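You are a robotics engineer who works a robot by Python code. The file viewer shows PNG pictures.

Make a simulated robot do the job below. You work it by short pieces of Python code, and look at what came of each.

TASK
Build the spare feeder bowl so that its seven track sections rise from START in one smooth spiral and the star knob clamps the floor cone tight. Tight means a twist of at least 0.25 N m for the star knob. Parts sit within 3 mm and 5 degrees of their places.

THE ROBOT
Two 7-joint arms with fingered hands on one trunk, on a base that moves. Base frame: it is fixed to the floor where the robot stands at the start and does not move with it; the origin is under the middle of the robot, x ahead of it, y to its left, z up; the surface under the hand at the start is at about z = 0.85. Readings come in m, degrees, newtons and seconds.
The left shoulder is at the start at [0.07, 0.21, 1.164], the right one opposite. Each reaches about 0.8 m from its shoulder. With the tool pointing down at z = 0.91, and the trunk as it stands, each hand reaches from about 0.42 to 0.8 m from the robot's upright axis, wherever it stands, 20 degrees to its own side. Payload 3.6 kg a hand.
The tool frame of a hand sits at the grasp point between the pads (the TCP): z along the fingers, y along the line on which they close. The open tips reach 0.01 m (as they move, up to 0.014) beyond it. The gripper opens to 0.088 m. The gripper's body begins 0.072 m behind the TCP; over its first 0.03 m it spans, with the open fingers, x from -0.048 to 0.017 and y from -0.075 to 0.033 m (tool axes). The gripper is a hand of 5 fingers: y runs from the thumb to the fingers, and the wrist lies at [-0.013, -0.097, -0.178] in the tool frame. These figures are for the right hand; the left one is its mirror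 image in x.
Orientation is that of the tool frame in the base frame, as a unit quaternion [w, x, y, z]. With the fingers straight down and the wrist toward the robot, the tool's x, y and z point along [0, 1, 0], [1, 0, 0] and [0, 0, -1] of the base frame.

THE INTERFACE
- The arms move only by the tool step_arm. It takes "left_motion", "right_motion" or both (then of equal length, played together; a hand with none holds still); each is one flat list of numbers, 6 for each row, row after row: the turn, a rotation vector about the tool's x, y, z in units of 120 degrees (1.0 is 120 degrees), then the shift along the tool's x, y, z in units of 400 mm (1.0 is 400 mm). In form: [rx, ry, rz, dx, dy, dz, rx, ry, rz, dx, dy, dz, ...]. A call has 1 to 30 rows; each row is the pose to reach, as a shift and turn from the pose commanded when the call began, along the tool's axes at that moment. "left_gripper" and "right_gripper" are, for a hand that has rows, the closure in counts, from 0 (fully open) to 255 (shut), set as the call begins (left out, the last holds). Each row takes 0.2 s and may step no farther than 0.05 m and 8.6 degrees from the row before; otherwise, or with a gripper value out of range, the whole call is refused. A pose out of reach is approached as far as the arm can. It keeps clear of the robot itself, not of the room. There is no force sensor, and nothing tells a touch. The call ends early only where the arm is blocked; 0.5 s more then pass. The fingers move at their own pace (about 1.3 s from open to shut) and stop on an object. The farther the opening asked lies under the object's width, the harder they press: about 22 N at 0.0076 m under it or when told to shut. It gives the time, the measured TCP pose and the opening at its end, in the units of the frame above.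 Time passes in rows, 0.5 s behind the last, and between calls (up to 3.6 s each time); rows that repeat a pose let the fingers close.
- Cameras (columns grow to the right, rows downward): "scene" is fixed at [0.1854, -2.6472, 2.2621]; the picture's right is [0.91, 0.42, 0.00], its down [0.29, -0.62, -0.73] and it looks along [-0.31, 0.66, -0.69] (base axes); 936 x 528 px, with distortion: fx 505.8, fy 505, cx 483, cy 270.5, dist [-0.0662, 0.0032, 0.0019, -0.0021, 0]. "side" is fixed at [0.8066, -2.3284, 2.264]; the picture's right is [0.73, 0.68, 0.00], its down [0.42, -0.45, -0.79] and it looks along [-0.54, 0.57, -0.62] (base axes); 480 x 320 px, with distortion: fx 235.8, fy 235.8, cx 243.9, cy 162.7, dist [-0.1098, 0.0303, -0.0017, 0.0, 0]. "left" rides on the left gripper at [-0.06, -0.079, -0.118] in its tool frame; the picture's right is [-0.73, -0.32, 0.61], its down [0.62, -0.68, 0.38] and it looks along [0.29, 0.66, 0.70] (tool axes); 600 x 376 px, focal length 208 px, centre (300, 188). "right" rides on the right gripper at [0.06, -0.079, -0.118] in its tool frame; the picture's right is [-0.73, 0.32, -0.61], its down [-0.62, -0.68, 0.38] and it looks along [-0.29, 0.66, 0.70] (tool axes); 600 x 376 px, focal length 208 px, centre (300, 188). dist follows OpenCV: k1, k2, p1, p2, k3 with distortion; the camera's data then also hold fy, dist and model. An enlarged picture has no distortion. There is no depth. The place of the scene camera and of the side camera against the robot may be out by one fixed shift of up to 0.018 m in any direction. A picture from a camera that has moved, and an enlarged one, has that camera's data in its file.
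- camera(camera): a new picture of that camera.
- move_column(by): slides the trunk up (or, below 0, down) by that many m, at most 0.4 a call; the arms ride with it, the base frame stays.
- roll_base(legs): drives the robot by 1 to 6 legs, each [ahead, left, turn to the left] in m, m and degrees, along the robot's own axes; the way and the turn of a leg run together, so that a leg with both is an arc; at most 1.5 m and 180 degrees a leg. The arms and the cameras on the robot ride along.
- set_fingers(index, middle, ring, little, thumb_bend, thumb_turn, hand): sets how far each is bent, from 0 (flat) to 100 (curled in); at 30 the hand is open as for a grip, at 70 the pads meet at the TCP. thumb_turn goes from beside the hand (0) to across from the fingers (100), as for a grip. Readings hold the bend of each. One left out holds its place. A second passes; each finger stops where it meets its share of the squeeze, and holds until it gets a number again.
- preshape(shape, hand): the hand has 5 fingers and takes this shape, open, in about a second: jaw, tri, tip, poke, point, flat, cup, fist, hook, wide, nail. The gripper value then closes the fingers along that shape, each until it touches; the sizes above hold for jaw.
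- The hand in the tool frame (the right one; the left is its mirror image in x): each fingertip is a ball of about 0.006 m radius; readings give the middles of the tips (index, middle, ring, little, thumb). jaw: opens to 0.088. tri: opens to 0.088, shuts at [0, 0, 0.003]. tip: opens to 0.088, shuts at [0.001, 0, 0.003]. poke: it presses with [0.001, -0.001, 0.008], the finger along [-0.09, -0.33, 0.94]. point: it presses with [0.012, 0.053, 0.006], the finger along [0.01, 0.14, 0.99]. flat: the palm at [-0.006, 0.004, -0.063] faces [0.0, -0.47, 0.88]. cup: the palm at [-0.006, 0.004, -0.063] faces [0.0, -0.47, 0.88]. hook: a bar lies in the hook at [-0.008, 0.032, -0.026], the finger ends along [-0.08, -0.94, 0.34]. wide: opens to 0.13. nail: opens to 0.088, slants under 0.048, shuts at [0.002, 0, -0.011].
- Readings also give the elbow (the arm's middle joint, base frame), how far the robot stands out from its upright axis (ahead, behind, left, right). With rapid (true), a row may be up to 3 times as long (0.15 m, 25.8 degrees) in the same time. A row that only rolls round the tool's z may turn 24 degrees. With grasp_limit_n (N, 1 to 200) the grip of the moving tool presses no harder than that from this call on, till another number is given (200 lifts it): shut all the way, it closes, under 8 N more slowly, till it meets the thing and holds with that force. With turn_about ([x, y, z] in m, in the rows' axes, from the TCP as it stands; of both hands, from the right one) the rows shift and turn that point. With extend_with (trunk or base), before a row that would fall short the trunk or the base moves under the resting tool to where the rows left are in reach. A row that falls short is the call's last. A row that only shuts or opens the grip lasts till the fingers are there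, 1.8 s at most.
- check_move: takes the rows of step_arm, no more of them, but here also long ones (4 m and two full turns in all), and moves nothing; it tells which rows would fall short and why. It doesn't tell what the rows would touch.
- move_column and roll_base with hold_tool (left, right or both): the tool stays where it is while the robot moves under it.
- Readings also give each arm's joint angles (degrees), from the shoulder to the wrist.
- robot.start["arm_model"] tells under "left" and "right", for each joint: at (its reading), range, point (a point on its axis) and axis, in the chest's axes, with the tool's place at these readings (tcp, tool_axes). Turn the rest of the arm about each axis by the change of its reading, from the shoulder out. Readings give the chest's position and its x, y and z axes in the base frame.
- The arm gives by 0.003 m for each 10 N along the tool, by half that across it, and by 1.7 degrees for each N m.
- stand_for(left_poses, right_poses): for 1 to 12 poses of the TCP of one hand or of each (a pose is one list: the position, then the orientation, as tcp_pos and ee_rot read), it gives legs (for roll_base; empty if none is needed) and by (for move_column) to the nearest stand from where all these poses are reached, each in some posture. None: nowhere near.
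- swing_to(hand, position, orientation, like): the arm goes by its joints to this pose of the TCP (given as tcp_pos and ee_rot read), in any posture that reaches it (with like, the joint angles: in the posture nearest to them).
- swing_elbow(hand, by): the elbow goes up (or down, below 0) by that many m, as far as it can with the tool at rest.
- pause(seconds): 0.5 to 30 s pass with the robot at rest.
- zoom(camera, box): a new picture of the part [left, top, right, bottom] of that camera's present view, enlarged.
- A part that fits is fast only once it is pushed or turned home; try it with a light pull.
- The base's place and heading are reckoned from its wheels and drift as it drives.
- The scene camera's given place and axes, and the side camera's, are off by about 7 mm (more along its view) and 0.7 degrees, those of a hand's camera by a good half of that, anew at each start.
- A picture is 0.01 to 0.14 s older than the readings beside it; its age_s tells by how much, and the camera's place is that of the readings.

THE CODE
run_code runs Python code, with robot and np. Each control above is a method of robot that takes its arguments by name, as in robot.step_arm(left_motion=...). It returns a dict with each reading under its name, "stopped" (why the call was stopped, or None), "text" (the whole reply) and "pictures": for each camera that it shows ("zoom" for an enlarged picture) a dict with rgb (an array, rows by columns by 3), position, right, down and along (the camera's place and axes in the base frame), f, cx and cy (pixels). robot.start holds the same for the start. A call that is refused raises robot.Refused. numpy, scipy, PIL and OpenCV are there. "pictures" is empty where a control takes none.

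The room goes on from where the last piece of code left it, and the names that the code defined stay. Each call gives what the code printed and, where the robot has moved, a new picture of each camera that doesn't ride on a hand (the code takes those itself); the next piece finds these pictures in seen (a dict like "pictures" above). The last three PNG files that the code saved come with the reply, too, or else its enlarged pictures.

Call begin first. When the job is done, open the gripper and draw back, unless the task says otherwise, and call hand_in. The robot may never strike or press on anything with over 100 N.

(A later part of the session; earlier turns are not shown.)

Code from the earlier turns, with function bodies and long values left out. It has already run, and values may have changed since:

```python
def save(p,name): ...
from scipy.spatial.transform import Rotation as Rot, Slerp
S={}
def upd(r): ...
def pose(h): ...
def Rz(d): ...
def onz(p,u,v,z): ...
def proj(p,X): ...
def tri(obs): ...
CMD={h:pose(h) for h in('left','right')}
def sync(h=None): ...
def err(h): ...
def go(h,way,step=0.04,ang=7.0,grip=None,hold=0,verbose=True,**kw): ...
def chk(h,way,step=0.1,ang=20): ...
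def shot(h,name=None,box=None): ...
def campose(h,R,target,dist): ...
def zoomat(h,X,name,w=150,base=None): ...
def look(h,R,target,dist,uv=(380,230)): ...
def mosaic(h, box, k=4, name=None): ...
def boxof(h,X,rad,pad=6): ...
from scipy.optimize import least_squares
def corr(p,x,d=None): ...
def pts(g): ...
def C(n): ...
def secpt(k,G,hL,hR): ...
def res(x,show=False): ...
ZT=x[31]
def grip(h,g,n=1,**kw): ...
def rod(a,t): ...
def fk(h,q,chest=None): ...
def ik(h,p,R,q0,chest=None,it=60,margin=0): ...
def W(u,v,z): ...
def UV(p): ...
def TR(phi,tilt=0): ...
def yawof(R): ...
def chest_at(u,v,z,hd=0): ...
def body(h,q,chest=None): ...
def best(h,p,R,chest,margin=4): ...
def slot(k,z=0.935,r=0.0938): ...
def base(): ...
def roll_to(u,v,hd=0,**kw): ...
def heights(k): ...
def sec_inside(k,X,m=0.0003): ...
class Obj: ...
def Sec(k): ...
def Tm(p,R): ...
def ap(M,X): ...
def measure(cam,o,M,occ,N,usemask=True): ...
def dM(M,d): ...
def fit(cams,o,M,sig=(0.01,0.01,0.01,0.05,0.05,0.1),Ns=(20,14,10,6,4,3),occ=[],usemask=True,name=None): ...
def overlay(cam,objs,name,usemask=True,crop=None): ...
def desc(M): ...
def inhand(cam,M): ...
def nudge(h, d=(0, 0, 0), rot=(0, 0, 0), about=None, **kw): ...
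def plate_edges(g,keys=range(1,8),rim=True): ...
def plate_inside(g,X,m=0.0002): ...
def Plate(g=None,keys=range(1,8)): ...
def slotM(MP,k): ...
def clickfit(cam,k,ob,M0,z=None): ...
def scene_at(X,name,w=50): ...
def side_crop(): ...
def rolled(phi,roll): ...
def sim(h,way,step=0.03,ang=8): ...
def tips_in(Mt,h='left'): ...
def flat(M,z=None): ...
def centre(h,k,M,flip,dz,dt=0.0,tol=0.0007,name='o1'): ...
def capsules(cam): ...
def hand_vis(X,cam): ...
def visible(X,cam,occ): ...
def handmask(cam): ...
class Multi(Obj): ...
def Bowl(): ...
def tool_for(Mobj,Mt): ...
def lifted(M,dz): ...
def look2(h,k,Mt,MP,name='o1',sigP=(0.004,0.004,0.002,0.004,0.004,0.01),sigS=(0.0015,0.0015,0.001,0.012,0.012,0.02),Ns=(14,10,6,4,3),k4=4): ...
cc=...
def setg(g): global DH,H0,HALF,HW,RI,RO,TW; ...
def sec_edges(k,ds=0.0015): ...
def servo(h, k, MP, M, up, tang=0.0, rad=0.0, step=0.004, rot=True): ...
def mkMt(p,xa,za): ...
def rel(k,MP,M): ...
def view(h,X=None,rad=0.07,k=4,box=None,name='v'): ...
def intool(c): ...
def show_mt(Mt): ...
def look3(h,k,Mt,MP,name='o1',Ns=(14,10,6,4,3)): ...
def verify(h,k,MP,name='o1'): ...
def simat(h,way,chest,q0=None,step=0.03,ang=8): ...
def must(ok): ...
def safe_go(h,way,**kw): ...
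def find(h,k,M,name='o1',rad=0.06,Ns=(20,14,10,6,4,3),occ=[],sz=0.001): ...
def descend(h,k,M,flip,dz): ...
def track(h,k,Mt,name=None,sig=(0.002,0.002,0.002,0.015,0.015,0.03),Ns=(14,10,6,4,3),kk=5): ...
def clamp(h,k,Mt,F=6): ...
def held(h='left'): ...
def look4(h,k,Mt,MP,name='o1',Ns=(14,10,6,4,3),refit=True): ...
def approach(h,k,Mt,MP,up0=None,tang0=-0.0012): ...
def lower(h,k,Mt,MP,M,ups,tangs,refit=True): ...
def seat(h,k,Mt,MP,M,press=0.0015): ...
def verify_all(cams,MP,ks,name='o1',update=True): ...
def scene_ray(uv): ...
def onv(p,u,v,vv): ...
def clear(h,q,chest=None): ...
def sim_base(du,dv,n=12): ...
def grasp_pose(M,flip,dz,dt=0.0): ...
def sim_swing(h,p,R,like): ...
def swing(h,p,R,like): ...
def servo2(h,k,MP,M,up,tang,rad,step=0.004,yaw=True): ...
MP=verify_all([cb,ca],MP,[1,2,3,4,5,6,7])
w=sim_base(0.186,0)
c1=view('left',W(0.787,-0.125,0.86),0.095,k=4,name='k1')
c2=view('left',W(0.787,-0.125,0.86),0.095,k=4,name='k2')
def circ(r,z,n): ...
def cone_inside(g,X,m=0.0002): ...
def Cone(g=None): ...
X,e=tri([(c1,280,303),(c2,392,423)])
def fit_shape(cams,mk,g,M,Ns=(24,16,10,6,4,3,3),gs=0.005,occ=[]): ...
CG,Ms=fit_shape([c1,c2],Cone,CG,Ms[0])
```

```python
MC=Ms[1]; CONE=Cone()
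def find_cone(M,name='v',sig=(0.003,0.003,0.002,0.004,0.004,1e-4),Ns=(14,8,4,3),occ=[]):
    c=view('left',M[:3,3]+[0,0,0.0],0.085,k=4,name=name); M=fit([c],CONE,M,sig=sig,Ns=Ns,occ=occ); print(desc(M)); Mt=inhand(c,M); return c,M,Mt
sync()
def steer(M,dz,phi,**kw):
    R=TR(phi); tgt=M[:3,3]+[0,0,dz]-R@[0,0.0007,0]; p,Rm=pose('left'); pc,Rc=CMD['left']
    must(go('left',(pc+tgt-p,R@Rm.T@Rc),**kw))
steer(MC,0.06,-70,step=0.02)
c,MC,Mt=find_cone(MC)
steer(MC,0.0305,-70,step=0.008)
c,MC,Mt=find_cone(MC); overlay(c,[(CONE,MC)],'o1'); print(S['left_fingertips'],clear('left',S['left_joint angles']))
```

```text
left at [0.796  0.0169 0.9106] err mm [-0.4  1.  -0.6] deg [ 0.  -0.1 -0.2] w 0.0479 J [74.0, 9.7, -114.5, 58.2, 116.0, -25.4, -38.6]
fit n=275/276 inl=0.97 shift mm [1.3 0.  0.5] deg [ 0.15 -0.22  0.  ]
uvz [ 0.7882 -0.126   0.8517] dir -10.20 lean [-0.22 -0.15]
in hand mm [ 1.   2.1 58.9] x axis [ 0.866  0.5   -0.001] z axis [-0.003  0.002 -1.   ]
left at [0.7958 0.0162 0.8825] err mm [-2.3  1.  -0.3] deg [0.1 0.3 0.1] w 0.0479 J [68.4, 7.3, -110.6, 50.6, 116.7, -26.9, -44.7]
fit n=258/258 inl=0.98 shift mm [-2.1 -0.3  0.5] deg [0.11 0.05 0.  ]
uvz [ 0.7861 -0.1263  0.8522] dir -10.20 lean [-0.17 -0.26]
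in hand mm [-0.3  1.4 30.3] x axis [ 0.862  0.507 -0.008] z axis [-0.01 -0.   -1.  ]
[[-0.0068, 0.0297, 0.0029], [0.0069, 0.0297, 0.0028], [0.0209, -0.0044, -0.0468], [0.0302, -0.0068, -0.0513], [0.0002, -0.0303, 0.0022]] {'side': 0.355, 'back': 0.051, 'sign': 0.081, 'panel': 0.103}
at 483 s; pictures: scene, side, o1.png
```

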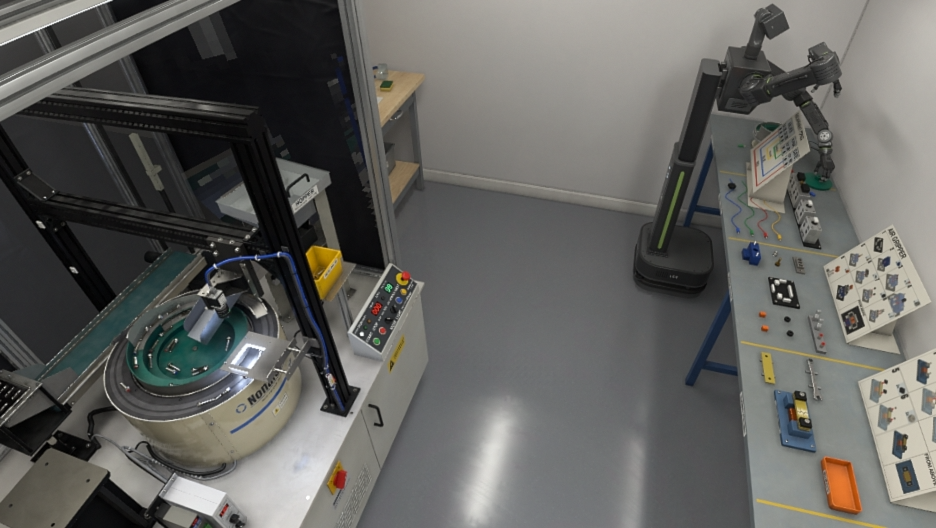

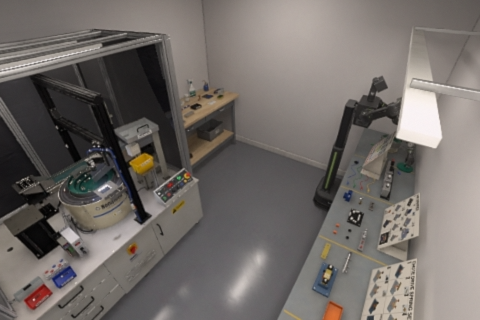

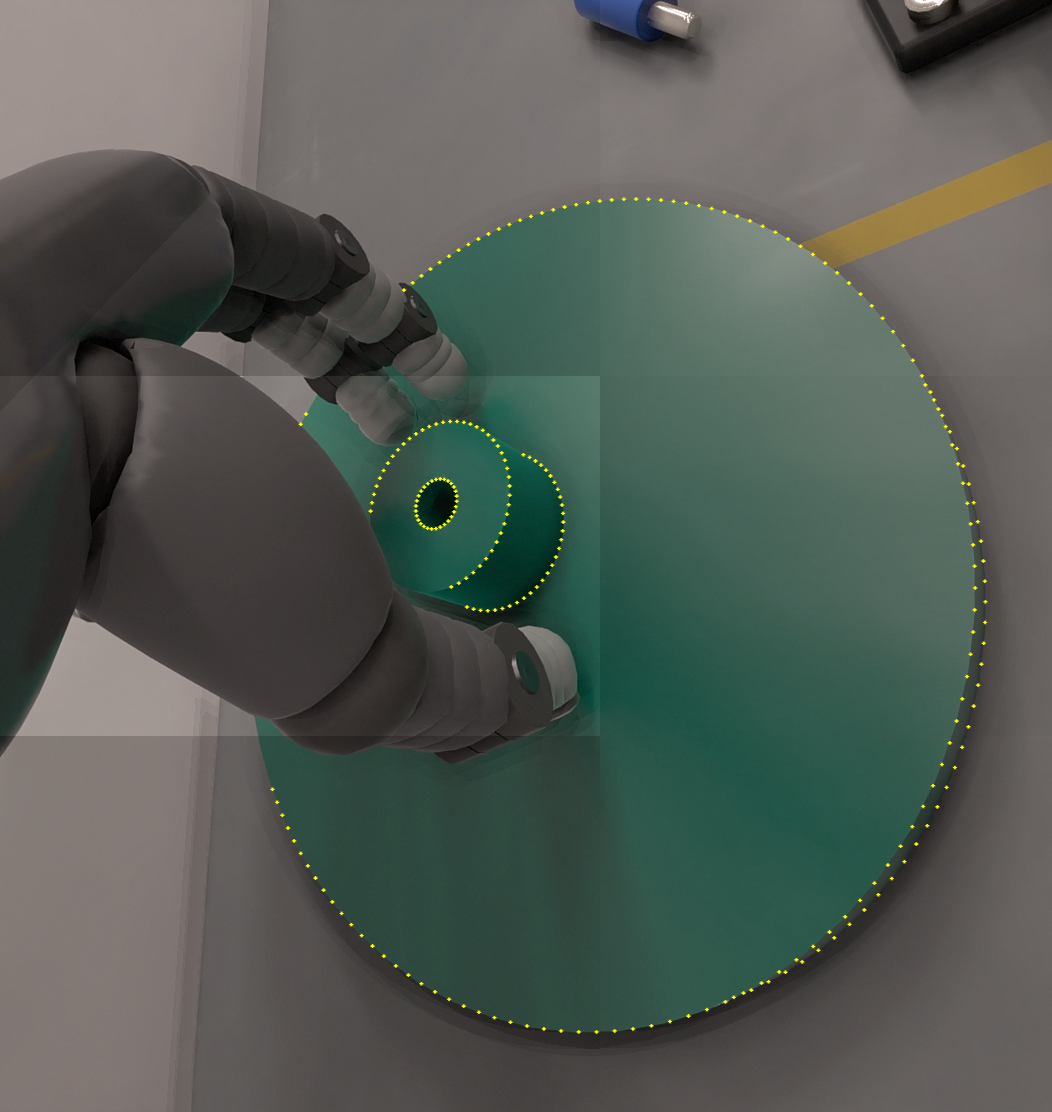

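```python
grip('left',140,grasp_limit_n=6); grip('left',255,grasp_limit_n=6)
SG=(0.003,0.003,0.003,0.04,0.04,1e-4)
c,MC,Mt=find_cone(MC,sig=SG)
must(nudge('left',(0,0,0.006),step=0.002))
c,MC,Mt=find_cone(Tm(*pose('left'))@Mt,sig=SG,Ns=(24,14,8,4,3)); overlay(c,[(CONE,MC)],'o1')
upd(robot.pause(seconds=2))
c,MC,Mt=find_cone(Tm(*pose('left'))@Mt,sig=SG); print(S['left_grip_width'],S['left_fingertips'])
```

```text
140 w 0.0392 [53.0, 52.0, 95.0, 96.0, 51.0, 100.0] [[-0.0071, 0.0258, 0.0037], [0.0078, 0.0254, 0.0043], [0.0214, -0.0074, -0.0458], [0.0312, -0.0072, -0.0521], [-0.0001, -0.0263, 0.0021]] None
255 w 0.0234 [60.0, 60.0, 98.0, 100.0, 58.0, 100.0] [[-0.007, 0.0172, 0.0037], [0.0074, 0.0159, 0.0028], [0.0204, -0.0051, -0.0509], [0.03, -0.0065, -0.0561], [0.0002, -0.0198, 0.0024]] None
fit n=246/246 inl=0.97 shift mm [ 0.1 -0.1 -0. ] deg [-0.04 -0.08  0.  ]
uvz [ 0.7862 -0.1264  0.8522] dir -10.20 lean [-0.25 -0.21]
in hand mm [-0.1  1.1 30.4] x axis [ 0.862  0.507 -0.007] z axis [-0.009  0.001 -1.   ]
left at [0.7954 0.0168 0.8877] err mm [-2.7  1.6 -1.1] deg [-0.   0.1  0.1] w 0.0228 J [69.4, 7.9, -111.4, 52.5, 116.0, -26.4, -42.9]
fit n=242/244 inl=0.96 shift mm [-0.4  0.2 -0.9] deg [0.   0.22 0.  ]
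uvz [ 0.7856 -0.1252  0.8564] dir -10.20 lean [-0.03 -0.22]
in hand mm [-0.4  0.8 31.3] x axis [ 0.862  0.507 -0.004] z axis [-0.006  0.002 -1.   ]
fit n=244/244 inl=0.96 shift mm [ 0.1  0.  -0. ] deg [ 0.07 -0.24 -0.  ]
uvz [ 0.7856 -0.1251  0.8565] dir -10.20 lean [-0.14 -0.39]
in hand mm [-0.3  0.8 31.3] x axis [ 0.862  0.507 -0.007] z axis [-0.01   0.002 -1.   ]
0.0228 [[-0.007, 0.0172, 0.0037], [0.0074, 0.0159, 0.0028], [0.0208, -0.0044, -0.0541], [0.0308, -0.0062, -0.0579], [-0.0007, -0.0196, 0.0023]]
at 488 s; pictures: scene, side, o1.png
```

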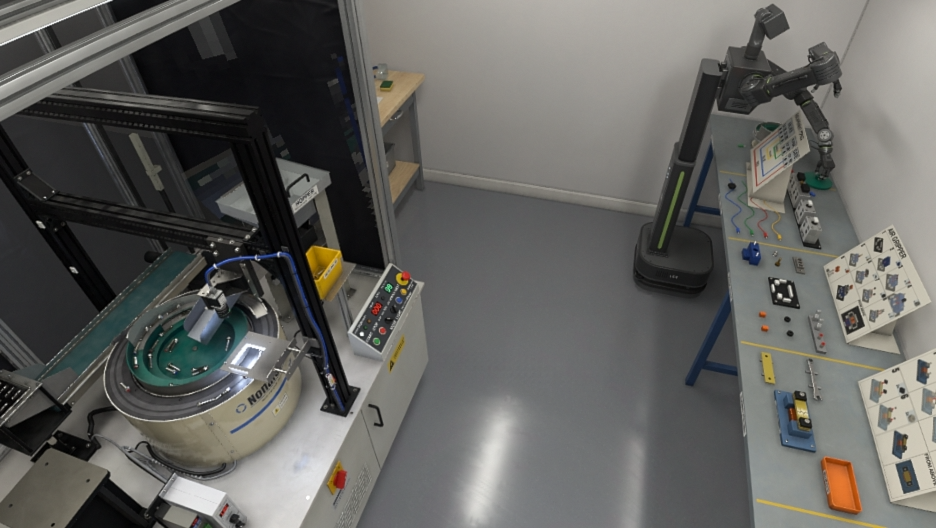

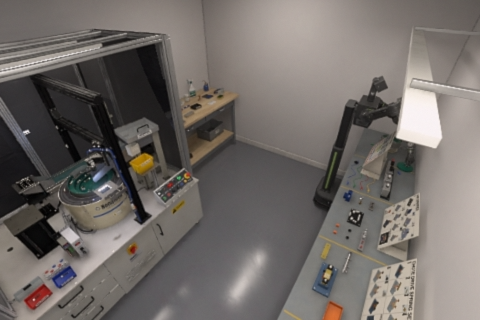

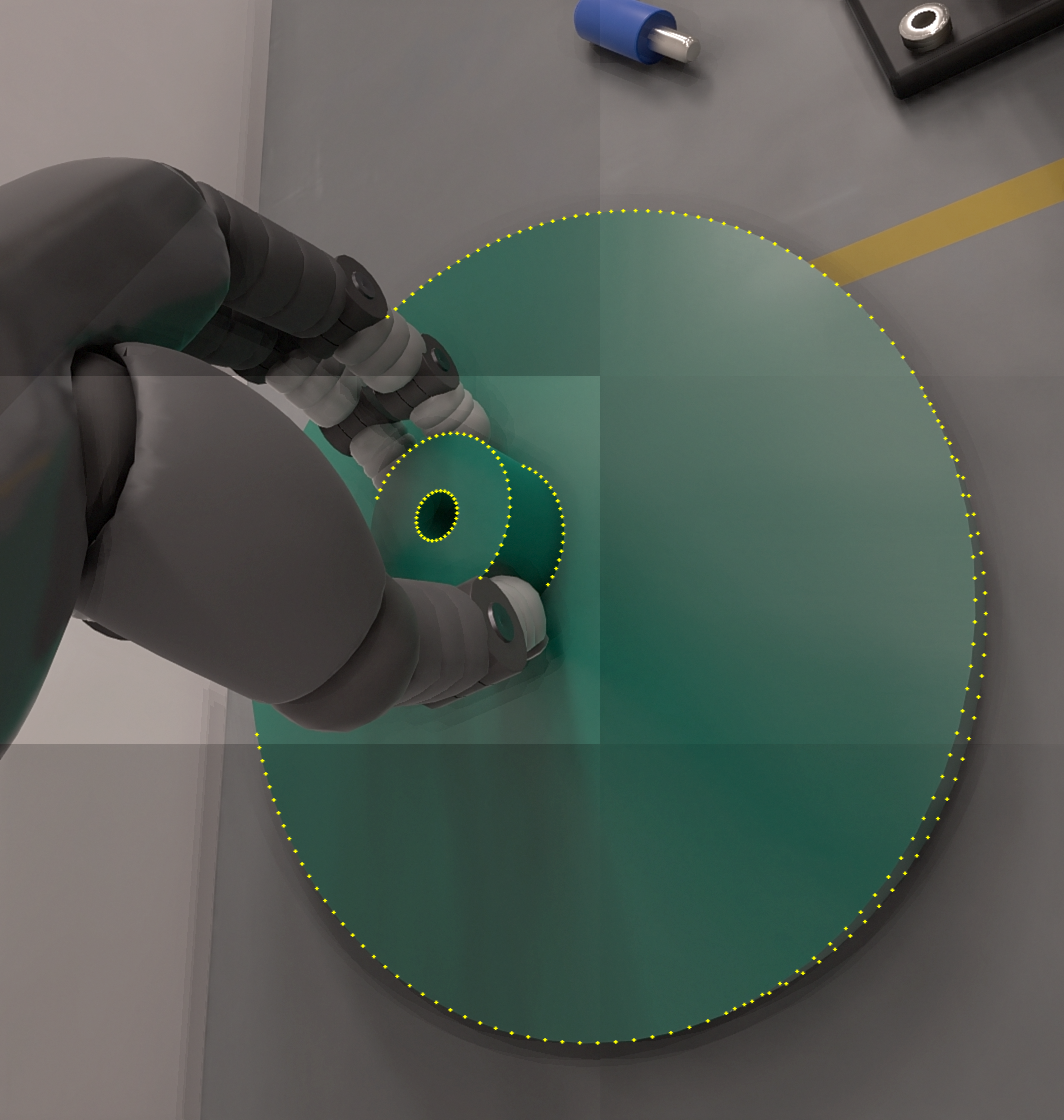

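```python
def chk_cone(name='v',occ=[]):
    global MC,Mt
    c,MC,Mt=find_cone(Tm(*pose('left'))@Mt,sig=SG,Ns=(14,8,4,3),name=name,occ=occ); print('w',S['left_grip_width'])
    assert 0.019<S['left_grip_width']<0.028 and Mt[2,3]<0.0335 and abs(Mt[2,2])>0.997
    return c
must(nudge('left',(0,0,0.02),step=0.004)); c=chk_cone()
must(nudge('left',(-0.005,0.11,0.01),step=0.008)); c=chk_cone()
overlay(c,[(CONE,MC)],'o1')
print(clear('left',S['left_joint angles']))
p,R=CMD['left']
for ph in(-70,-45,-30):
    sim('left',[(p+[0,0,0.14],R),(W(0.74,0.15,1.055),TR(ph))])
    simat('left',[(W(0.593,0.173,1.055),TR(ph)),(W(0.593,0.173,0.953),TR(ph))],chest_at(0.08,-0.085,1.336,0))
```

```text
left at [0.795  0.0178 0.909 ] err mm [-3.1  2.6  0.2] deg [0.1 0.3 0.1] w 0.0224 J [73.4, 9.4, -114.3, 57.3, 116.5, -25.5, -39.1]
fit n=248/248 inl=0.98 shift mm [-0.   0.1 -0.2] deg [0.24 1.26 0.  ]
uvz [ 0.7854 -0.124   0.8774] dir -10.20 lean [ 1.12 -0.63]
in hand mm [-0.2  0.7 31.6] x axis [0.862 0.507 0.015] z axis [ 0.009  0.014 -1.   ]
w 0.0224
left at [0.7705 0.1245 0.9184] err mm [-3.2  1.9 -0.4] deg [-0.   0.1  0.1] w 0.0229 J [73.8, 27.3, -110.4, 69.5, 116.3, -28.0, -47.4]
fit n=246/246 inl=0.98 shift mm [-0.4 -0.1 -0.2] deg [-0.21 -0.37  0.  ]
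uvz [ 0.7799 -0.0148  0.8866] dir -10.20 lean [ 0.62 -0.32]
in hand mm [-0.6  0.7 31.8] x axis [0.862 0.507 0.008] z axis [ 0.004  0.008 -1.   ]
w 0.0229
{'side': 0.25, 'back': 0.056, 'sign': 0.149, 'panel': 0.175}
sim ok {'side': 0.117, 'back': 0.054, 'sign': 0.104, 'panel': 0.177} [  91.   59. -111.   93.  121.  -43.  -54.]
ok {'side': 0.108, 'back': 0.206, 'sign': 0.077, 'panel': 0.161} [89, 62, -108, 92, 121, -46, -57] [75, 56, -107, 82, 126, -38, -69]
sim ok {'side': 0.113, 'back': 0.054, 'sign': 0.104, 'panel': 0.177} [ 106.   59. -130.  104.   96.  -25.   -7.]
ok {'side': 0.103, 'back': 0.205, 'sign': 0.072, 'panel': 0.162} [106, 63, -130, 103, 101, -27, -14] [90, 56, -129, 93, 103, -14, -21]
sim ok {'side': 0.119, 'back': 0.054, 'sign': 0.104, 'panel': 0.177} [ 111.   57. -138.  110.   67.  -25.   37.]
ok {'side': 0.114, 'back': 0.205, 'sign': 0.069, 'panel': 0.163} [117, 58, -145, 109, 72, -21, 31] [92, 55, -134, 99, 48, -16, 47]
at 493 s; pictures: scene, side, o1.png
```

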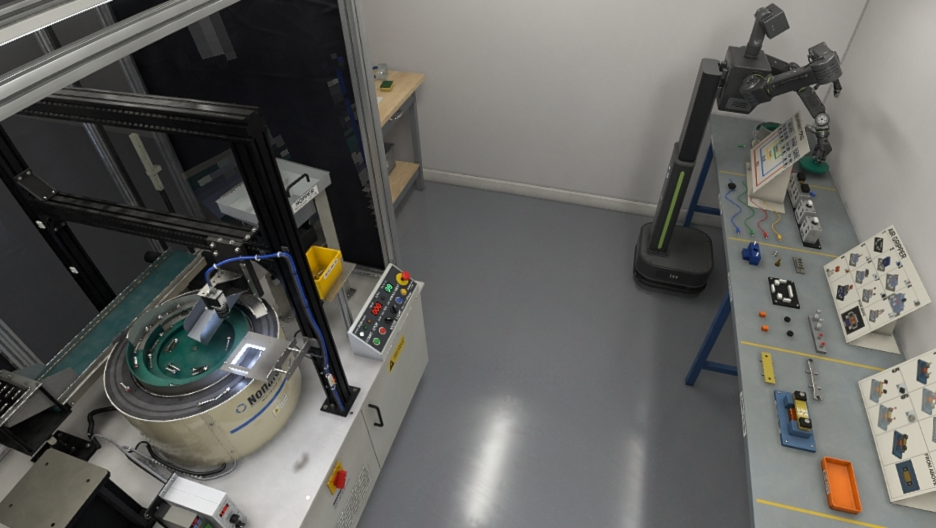

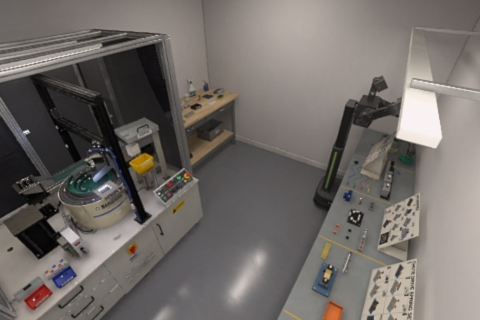

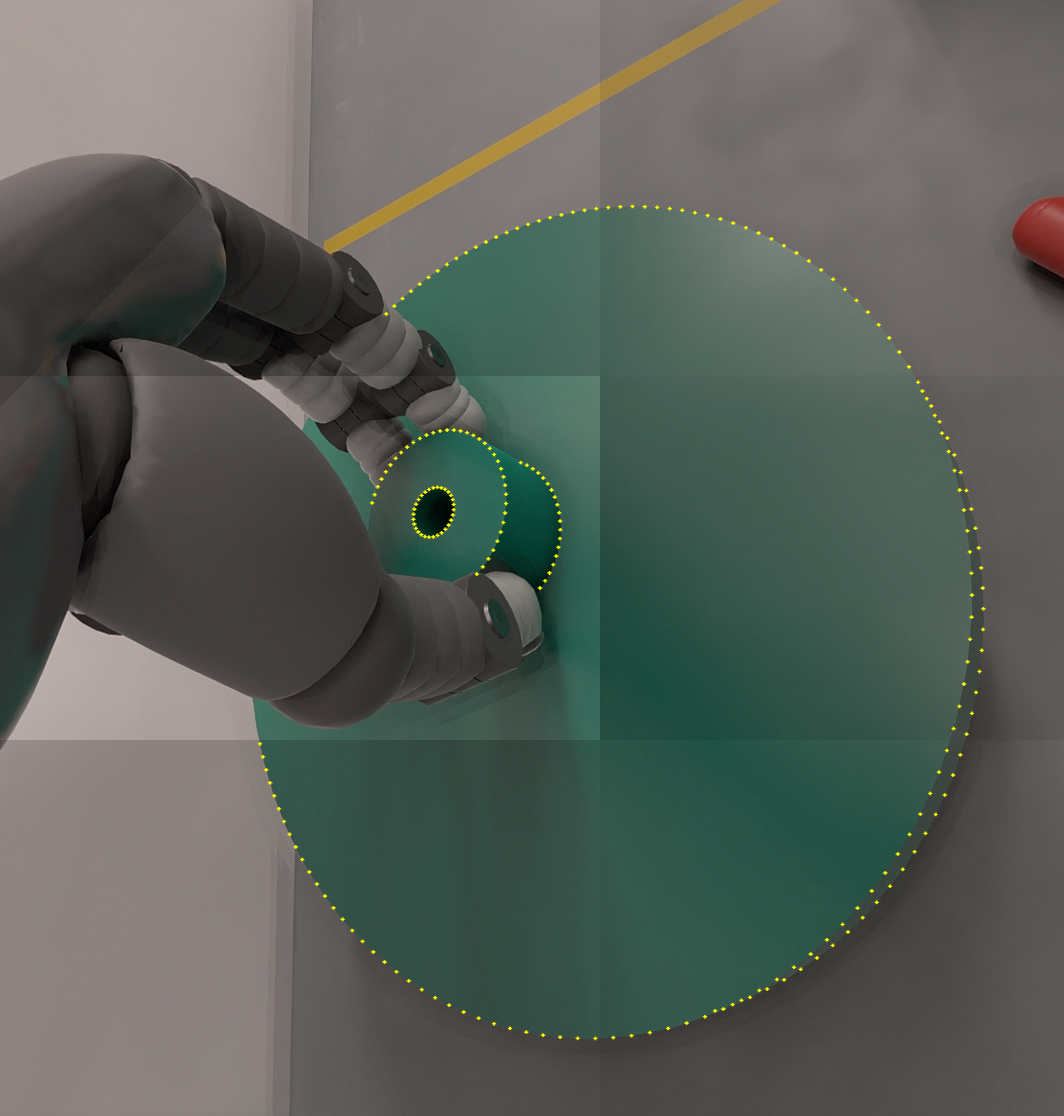

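```python
must(nudge('left',(0,0,0.135),step=0.007)); c=chk_cone()
p=UV(pose('left')[0]); d=np.array([0.74-p[0],0.173-p[1],0])
pc,Rc=CMD['left']
safe_go('left',(pc+W(*d),Rz(10)@Rc),step=0.01); c=chk_cone()
assert sim_base(-0.147,0)>0.03
roll_to(base()[0]-0.147,base()[1],base()[2]); 
c=view('left',MP[:3,3],0.125,k=3,name='v'); MC=fit([c],CONE,Tm(*pose('left'))@Mt,sig=SG,Ns=(10,6,4,3)); Mt=inhand(c,MC)
BW=Bowl()
MP2=fit([c],BW,flat(MP,0.9218),sig=(0.005,0.005,0.002,0.003,0.003,0.01),Ns=(20,14,8,4,3),occ=[(CONE,MC)]); print(desc(MP2),desc(MC))
overlay(c,[(CONE,MC),(BW,MP2)],'o1')
```

```text
left at [0.7714 0.1243 1.0528] err mm [-2.3  1.7 -1. ] deg [-0.   0.1  0.1] w 0.0228 J [94.1, 33.4, -115.3, 86.1, 116.4, -33.6, -33.1]
fit n=244/246 inl=0.98 shift mm [-0.   0.  -0.4] deg [-0.02  0.44  0.  ]
uvz [ 0.7807 -0.0151  1.0207] dir -10.21 lean [ 1.07 -0.3 ]
in hand mm [-0.7  0.7 32.1] x axis [0.862 0.507 0.015] z axis [ 0.012  0.01  -1.   ]
w 0.0228
sim ok {'side': 0.109, 'back': 0.059, 'sign': 0.115, 'panel': 0.216} [  96.   62. -117.   95.  118.  -37.  -45.]
left at [0.6969 0.3015 1.0535] err mm [-3.   1.9 -0.3] deg [-0.1  0.1 -0.1] w 0.0229 J [92.8, 62.9, -113.8, 95.9, 115.8, -38.1, -43.9]
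  clear {'side': 0.104, 'back': 0.097, 'sign': 0.233, 'panel': 0.352}
fit n=241/245 inl=0.98 shift mm [-0.3 -0.3 -0.5] deg [-0.48  0.34  0.  ]
uvz [0.7386 0.172  1.0209] dir -0.47 lean [1.42 0.46]
in hand mm [-1.1  0.8 32.6] x axis [0.861 0.507 0.021] z axis [ 0.021  0.006 -1.   ]
w 0.0229
{'lside': 0.104, 'lback': 0.097, 'lsign': 0.183, 'lpanel': 0.345, 'rside': 0.596, 'rback': 0.208, 'rsign': 0.131, 'rpanel': 0.353}
base [ 0.0754 -0.0859  0.1   ] None out [0.571, 0.267, 0.544, 0.426] chest z 1.3436
fit n=246/246 inl=0.97 shift mm [-0.3 -0.  -0.1] deg [-0.12  0.5   0.  ]
in hand mm [-1.4  0.6 32.7] x axis [0.861 0.507 0.03 ] z axis [ 0.03   0.009 -1.   ]
fit n=882/885 inl=0.84 shift mm [ 2.5 -0.8  0.9] deg [ 0.19 -0.14  0.23]
uvz [0.5956 0.1716 0.9227] dir -179.53 lean [-0.14 -0.19] uvz [0.594  0.1734 1.0223] dir -0.36 lean [2.06 0.49]
at 505 s; pictures: scene, side, o1.png
```

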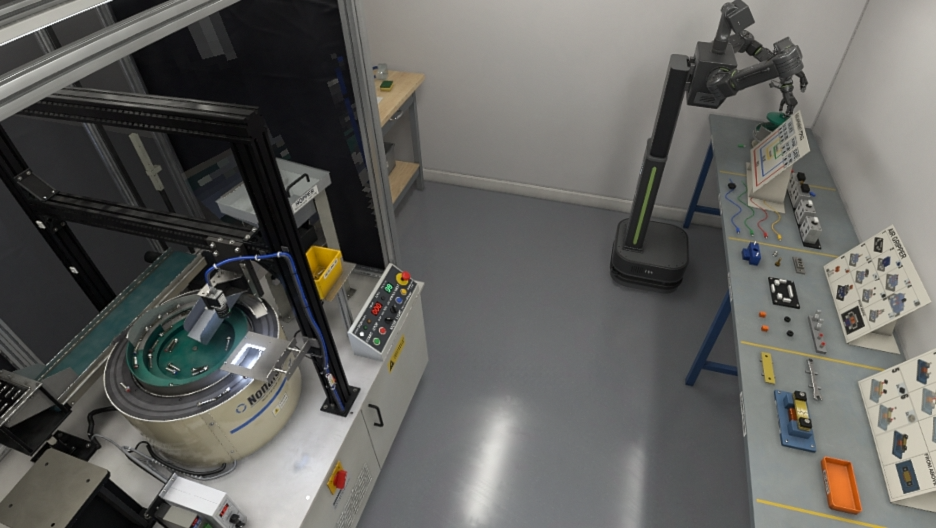

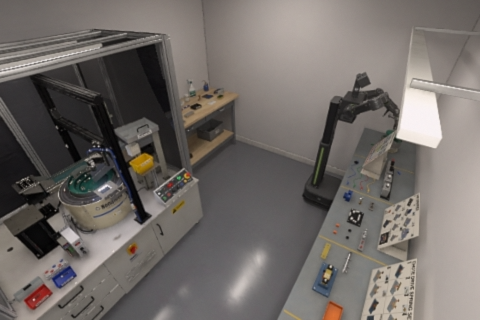

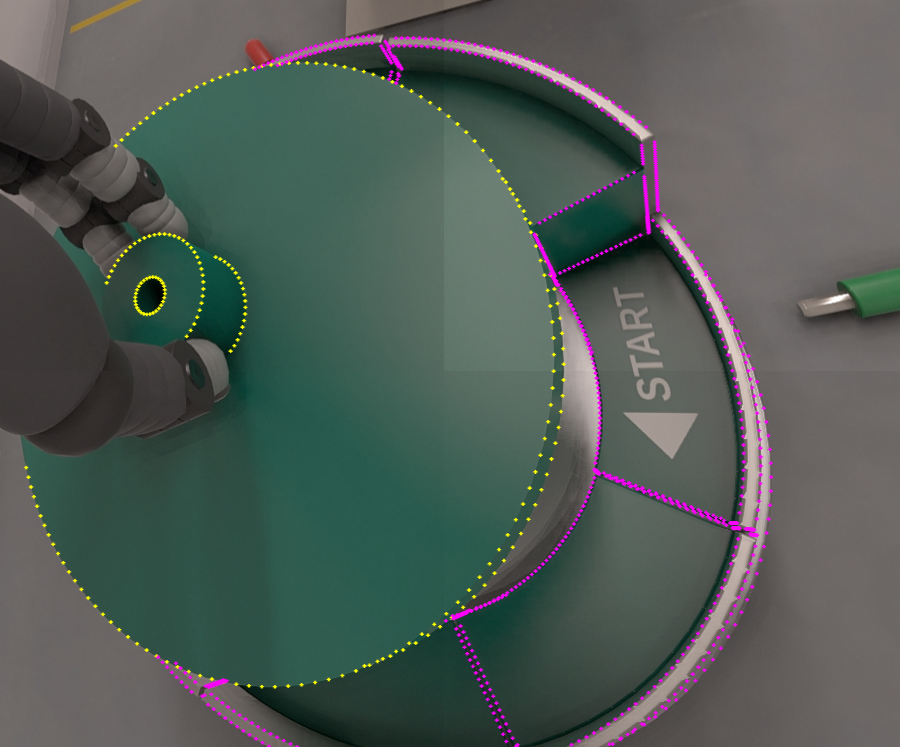

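```python
def look_cb(k=4,rad=0.118):
    global MC,Mt,MP2,cc
    cc=c=view('left',MP2[:3,3],rad,k=k,name='v')
    MC=fit([c],CONE,Tm(*pose('left'))@Mt,sig=SG,Ns=(10,6,4,3),occ=[(BW,MP2)])
    MP2=fit([c],BW,flat(MP2,0.9222),sig=(0.003,0.003,0.002,0.003,0.003,0.01),Ns=(14,8,4,3),occ=[(CONE,MC)])
    Mt=inhand(c,MC); d=MC[:3,3]-MP2[:3,3]; z=MP2[:3,2]; dz=d@z; lat=d-dz*z
    print('cone-bowl mm',(UV(lat)[:2]*1000).round(2),'dz',round(dz*1000,1),'lean',np.degrees(UV(MC[:3,2]-z)[:2]).round(2),'w',S['left_grip_width']); return dz
def align_cb(dz,step=0.005,gain=1.0):
    z=MP2[:3,2]; tgt=MP2[:3,3]+z*dz; Q=Rot.from_rotvec(np.cross(MC[:3,2],z)*gain).as_matrix()
    p,R=pose('left'); pc,Rc=CMD['left']; p2=tgt+Q@(p-MC[:3,3])
    must(go('left',(pc+p2-p,Q@Rc),step=step))
align_cb(0.072,step=0.007); look_cb()
align_cb(0.064); look_cb()
overlay(cc,[(CONE,MC),(BW,MP2)],'o1')
```

```text
left at [0.5544 0.2763 1.0256] err mm [-0.9  1.3 -1.8] deg [-0.4 -0.1  0. ] w 0.0229 J [89.0, 62.3, -114.0, 95.8, 113.5, -32.8, -44.9]
fit n=245/245 inl=0.98 shift mm [-0.5 -0.3 -0.1] deg [-0.64  0.84 -0.  ]
fit n=1010/1023 inl=0.80 shift mm [-1.5  0.6 -0.2] deg [ 0.16 -0.2   0.01]
in hand mm [-2.   0.7 32.7] x axis [0.861 0.507 0.045] z axis [ 0.048  0.006 -0.999]
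cone-bowl mm [0.43 0.21] dz 70.8 lean [0.82 1.  ] w 0.0229
left at [0.5549 0.2752 1.0187] err mm [ 0.3  1.1 -1.9] deg [-0.3 -0.2  0. ] w 0.0229 J [88.9, 61.9, -115.1, 96.4, 110.6, -30.9, -42.9]
fit n=245/245 inl=0.98 shift mm [ 0.1  0.1 -0. ] deg [ 0.13 -0.22 -0.  ]
fit n=1021/1037 inl=0.78 shift mm [ 0.   0.6 -0.4] deg [ 0.17 -0.15 -0.08]
in hand mm [-1.9  0.7 32.8] x axis [0.861 0.507 0.041] z axis [ 0.043  0.006 -0.999]
cone-bowl mm [ 1.22 -0.86] dz 64.1 lean [-0.31 -0.2 ] w 0.0229
at 507 s; pictures: scene, side, o1.png
```

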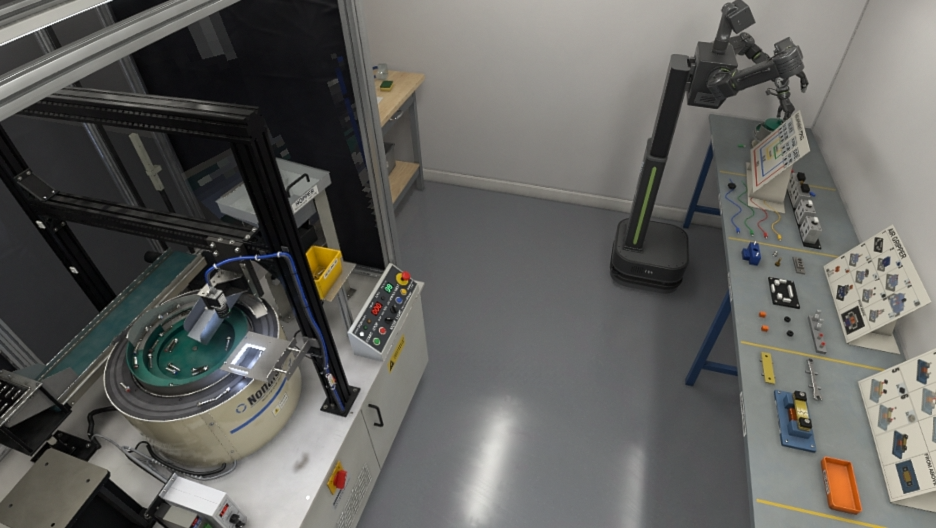

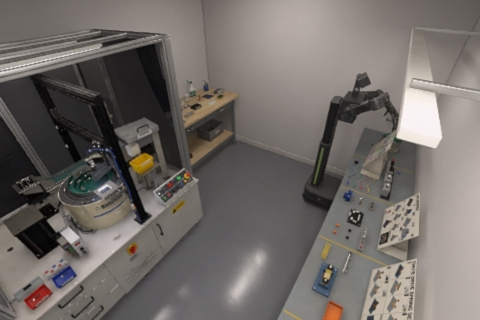

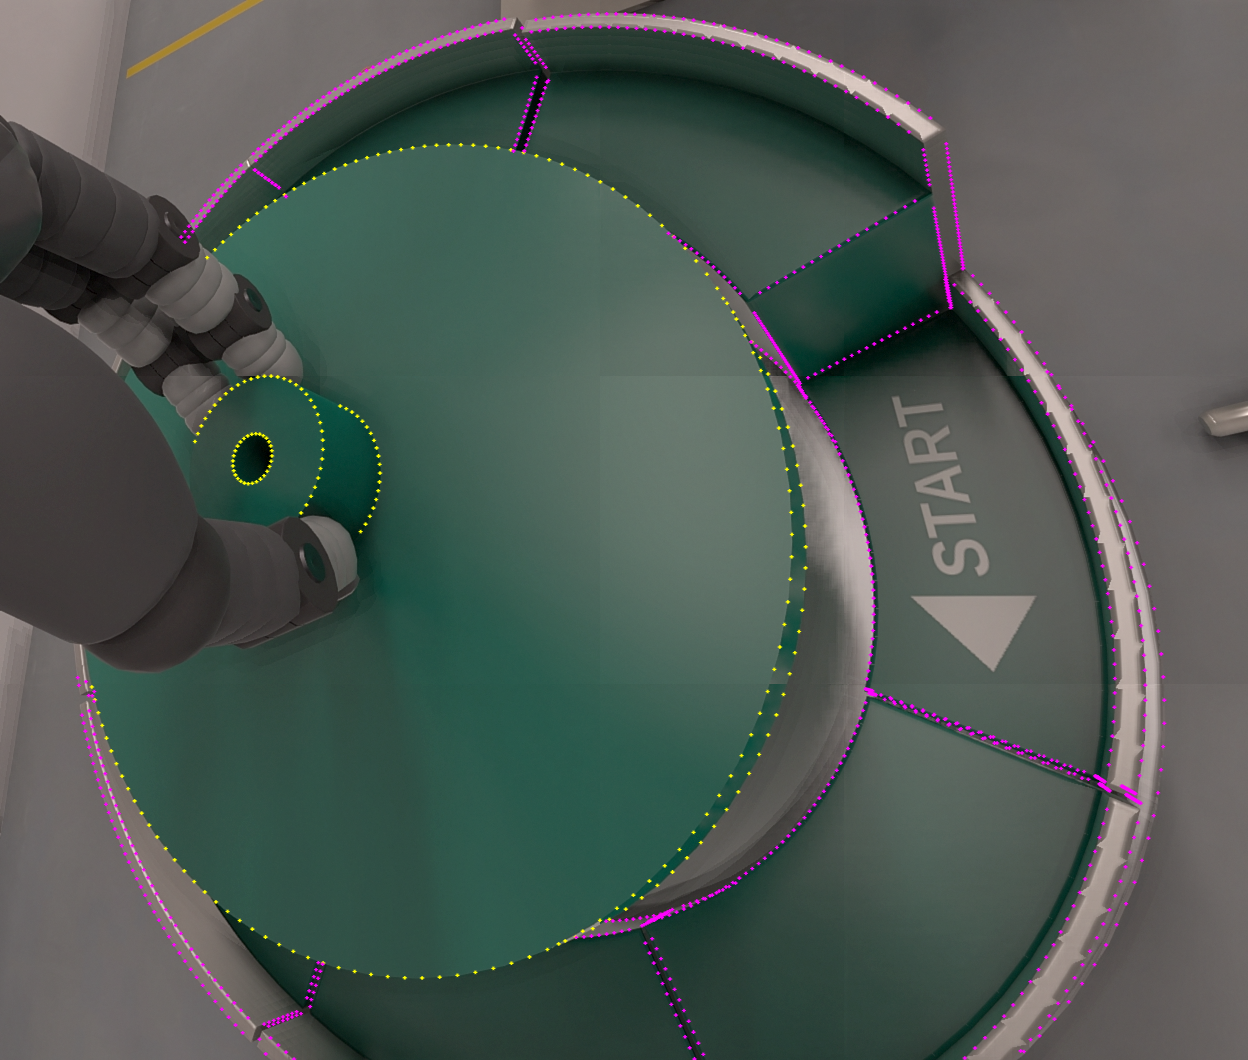

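```python
align_cb(0.058,step=0.003,gain=0.5); look_cb()
align_cb(0.053,step=0.003,gain=0.5); look_cb()
overlay(cc,[(CONE,MC),(BW,MP2)],'o1')
```

```text
left at [0.5536 0.2747 1.0131] err mm [ 0.3 -0.1 -1.4] deg [-0.2 -0.3  0. ] w 0.0229 J [88.0, 61.8, -114.9, 96.1, 110.7, -30.3, -43.6]
fit n=245/245 inl=0.99 shift mm [-0.  0. -0.] deg [ 0.04  0.   -0.  ]
fit n=1033/1049 inl=0.88 shift mm [-0.3 -1.2  0.2] deg [ 0.16 -0.04 -0.3 ]
in hand mm [-1.9  0.7 32.8] x axis [0.861 0.507 0.041] z axis [ 0.043  0.007 -0.999]
cone-bowl mm [-0.01  0.06] dz 57.9 lean [-0.42 -0.25] w 0.0229
left at [0.555  0.276  1.0093] err mm [ 1.5  1.1 -0.3] deg [-0.1 -0.6  0. ] w 0.0229 J [87.2, 61.5, -114.7, 95.5, 111.0, -29.9, -44.2]
fit n=245/245 inl=0.98 shift mm [-0. -0. -0.] deg [-0.05  0.04 -0.  ]
fit n=1055/1076 inl=0.79 shift mm [1.5 0.4 0.9] deg [ 0.11 -0.23  0.29]
in hand mm [-1.9  0.7 32.8] x axis [0.861 0.507 0.041] z axis [ 0.044  0.007 -0.999]
cone-bowl mm [0.34 0.6 ] dz 53.4 lean [-0.31 -0.16] w 0.0229
at 509 s; pictures: scene, side, o1.png
```

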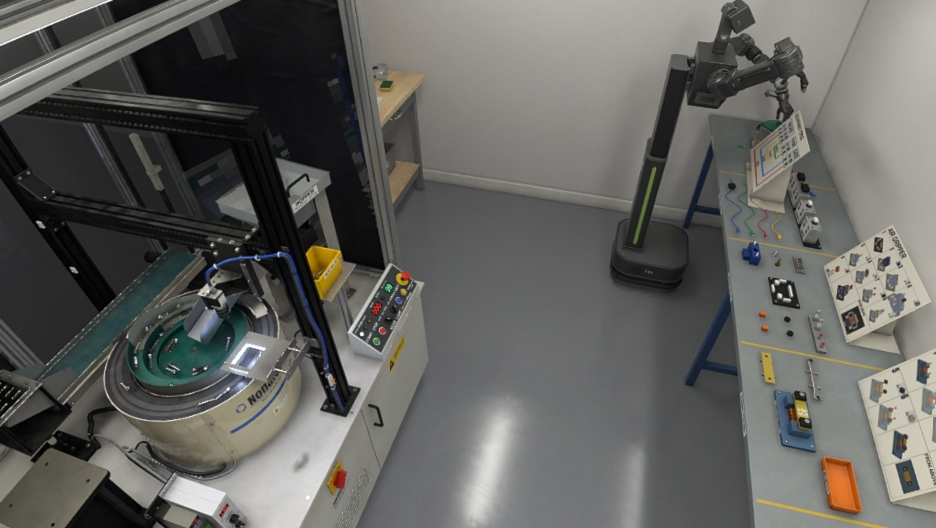

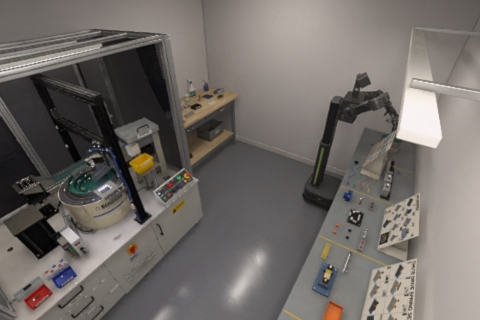

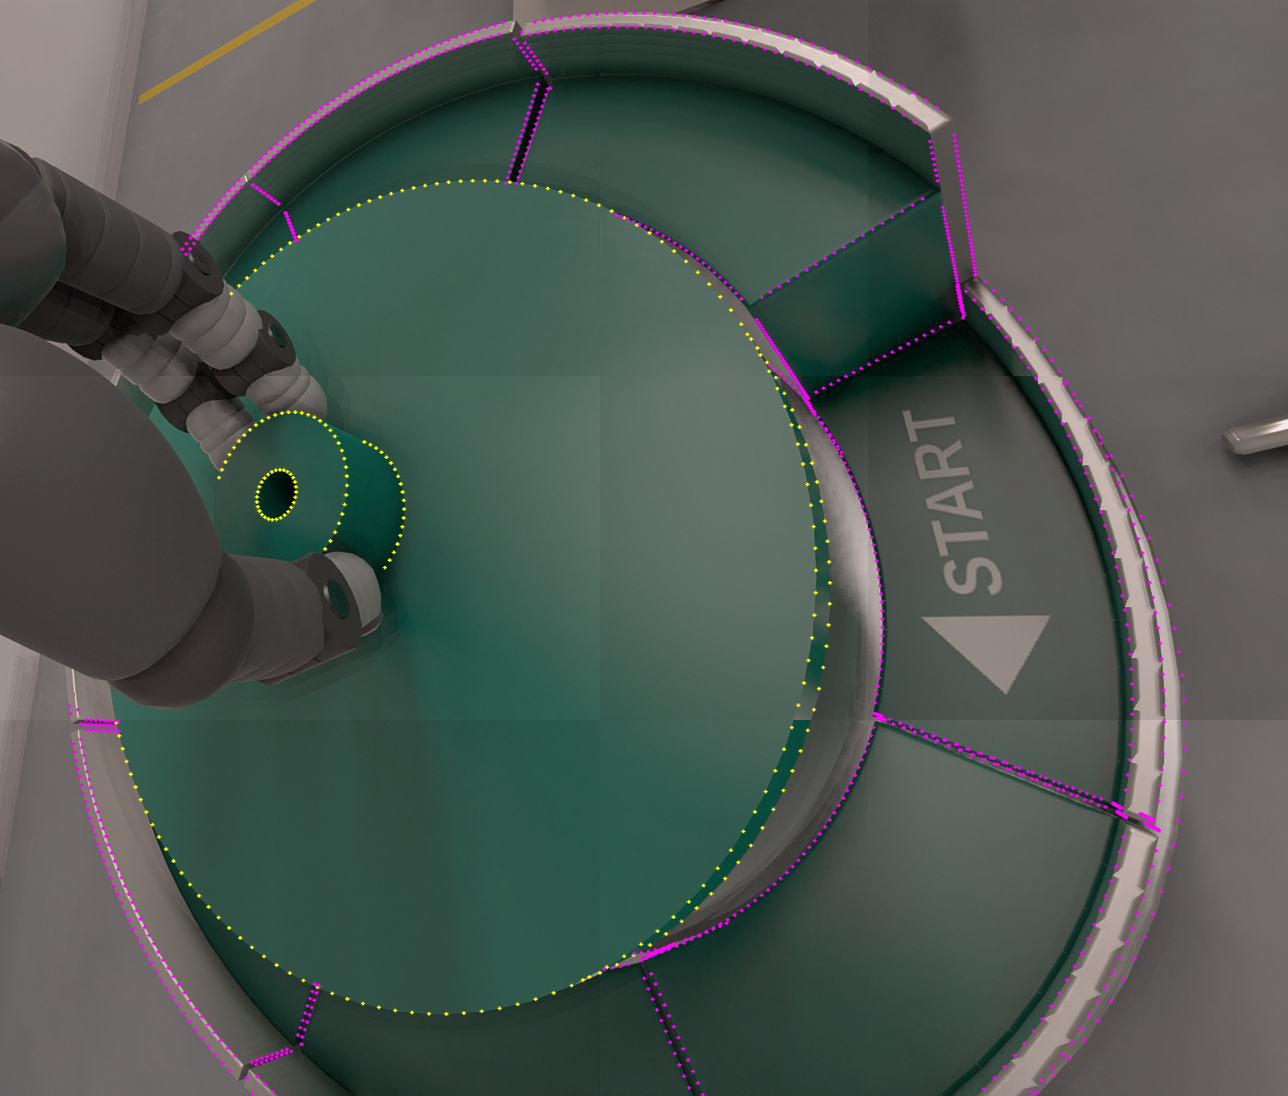

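```python
z0=Mt[2,3]; ax0=Mt[:3,2].copy()
for dz in(0.050,0.047,0.044,0.040):
    align_cb(dz,step=0.0015,gain=0.0); d=look_cb()
    if Mt[2,3]<z0-0.0012 or np.linalg.norm(Mt[:3,2]-ax0)>0.03 or d>dz+0.002: print('contact?'); break
overlay(cc,[(CONE,MC),(BW,MP2)],'o1')
```

```text
left at [0.5526 0.2746 1.0052] err mm [-0.6  0.4 -1. ] deg [-0.  -0.5  0. ] w 0.0229 J [86.7, 61.3, -114.8, 95.4, 110.8, -29.4, -44.2]
fit n=245/245 inl=0.99 shift mm [-0. -0. -0.] deg [-0.   -0.02  0.  ]
fit n=773/1016 inl=0.66 shift mm [ 0.1 -0.1 -0.4] deg [-0.11  0.07  0.08]
in hand mm [-1.9  0.7 32.8] x axis [0.861 0.507 0.041] z axis [ 0.044  0.006 -0.999]
cone-bowl mm [-2.71 -0.45] dz 50.6 lean [-0.5  -0.47] w 0.0229
left at [0.5558 0.2757 1.0012] err mm [-0.   0.6 -1.5] deg [-0.  -0.5  0. ] w 0.0229 J [85.9, 60.7, -114.3, 94.3, 111.4, -29.4, -45.1]
fit n=246/247 inl=0.99 shift mm [-1.  -0.3 -0.1] deg [-0.56  1.69  0.  ]
fit n=1093/1112 inl=0.83 shift mm [-1.4  0.3 -0.2] deg [ 0.09 -0.05 -0.31]
in hand mm [-2.9  0.5 32.8] x axis [0.859 0.507 0.071] z axis [ 0.074  0.013 -0.997]
cone-bowl mm [ 1.14 -0.38] dz 46.3 lean [1.31 0.3 ] w 0.0229
contact?
at 511 s; pictures: scene, side, o1.png
```

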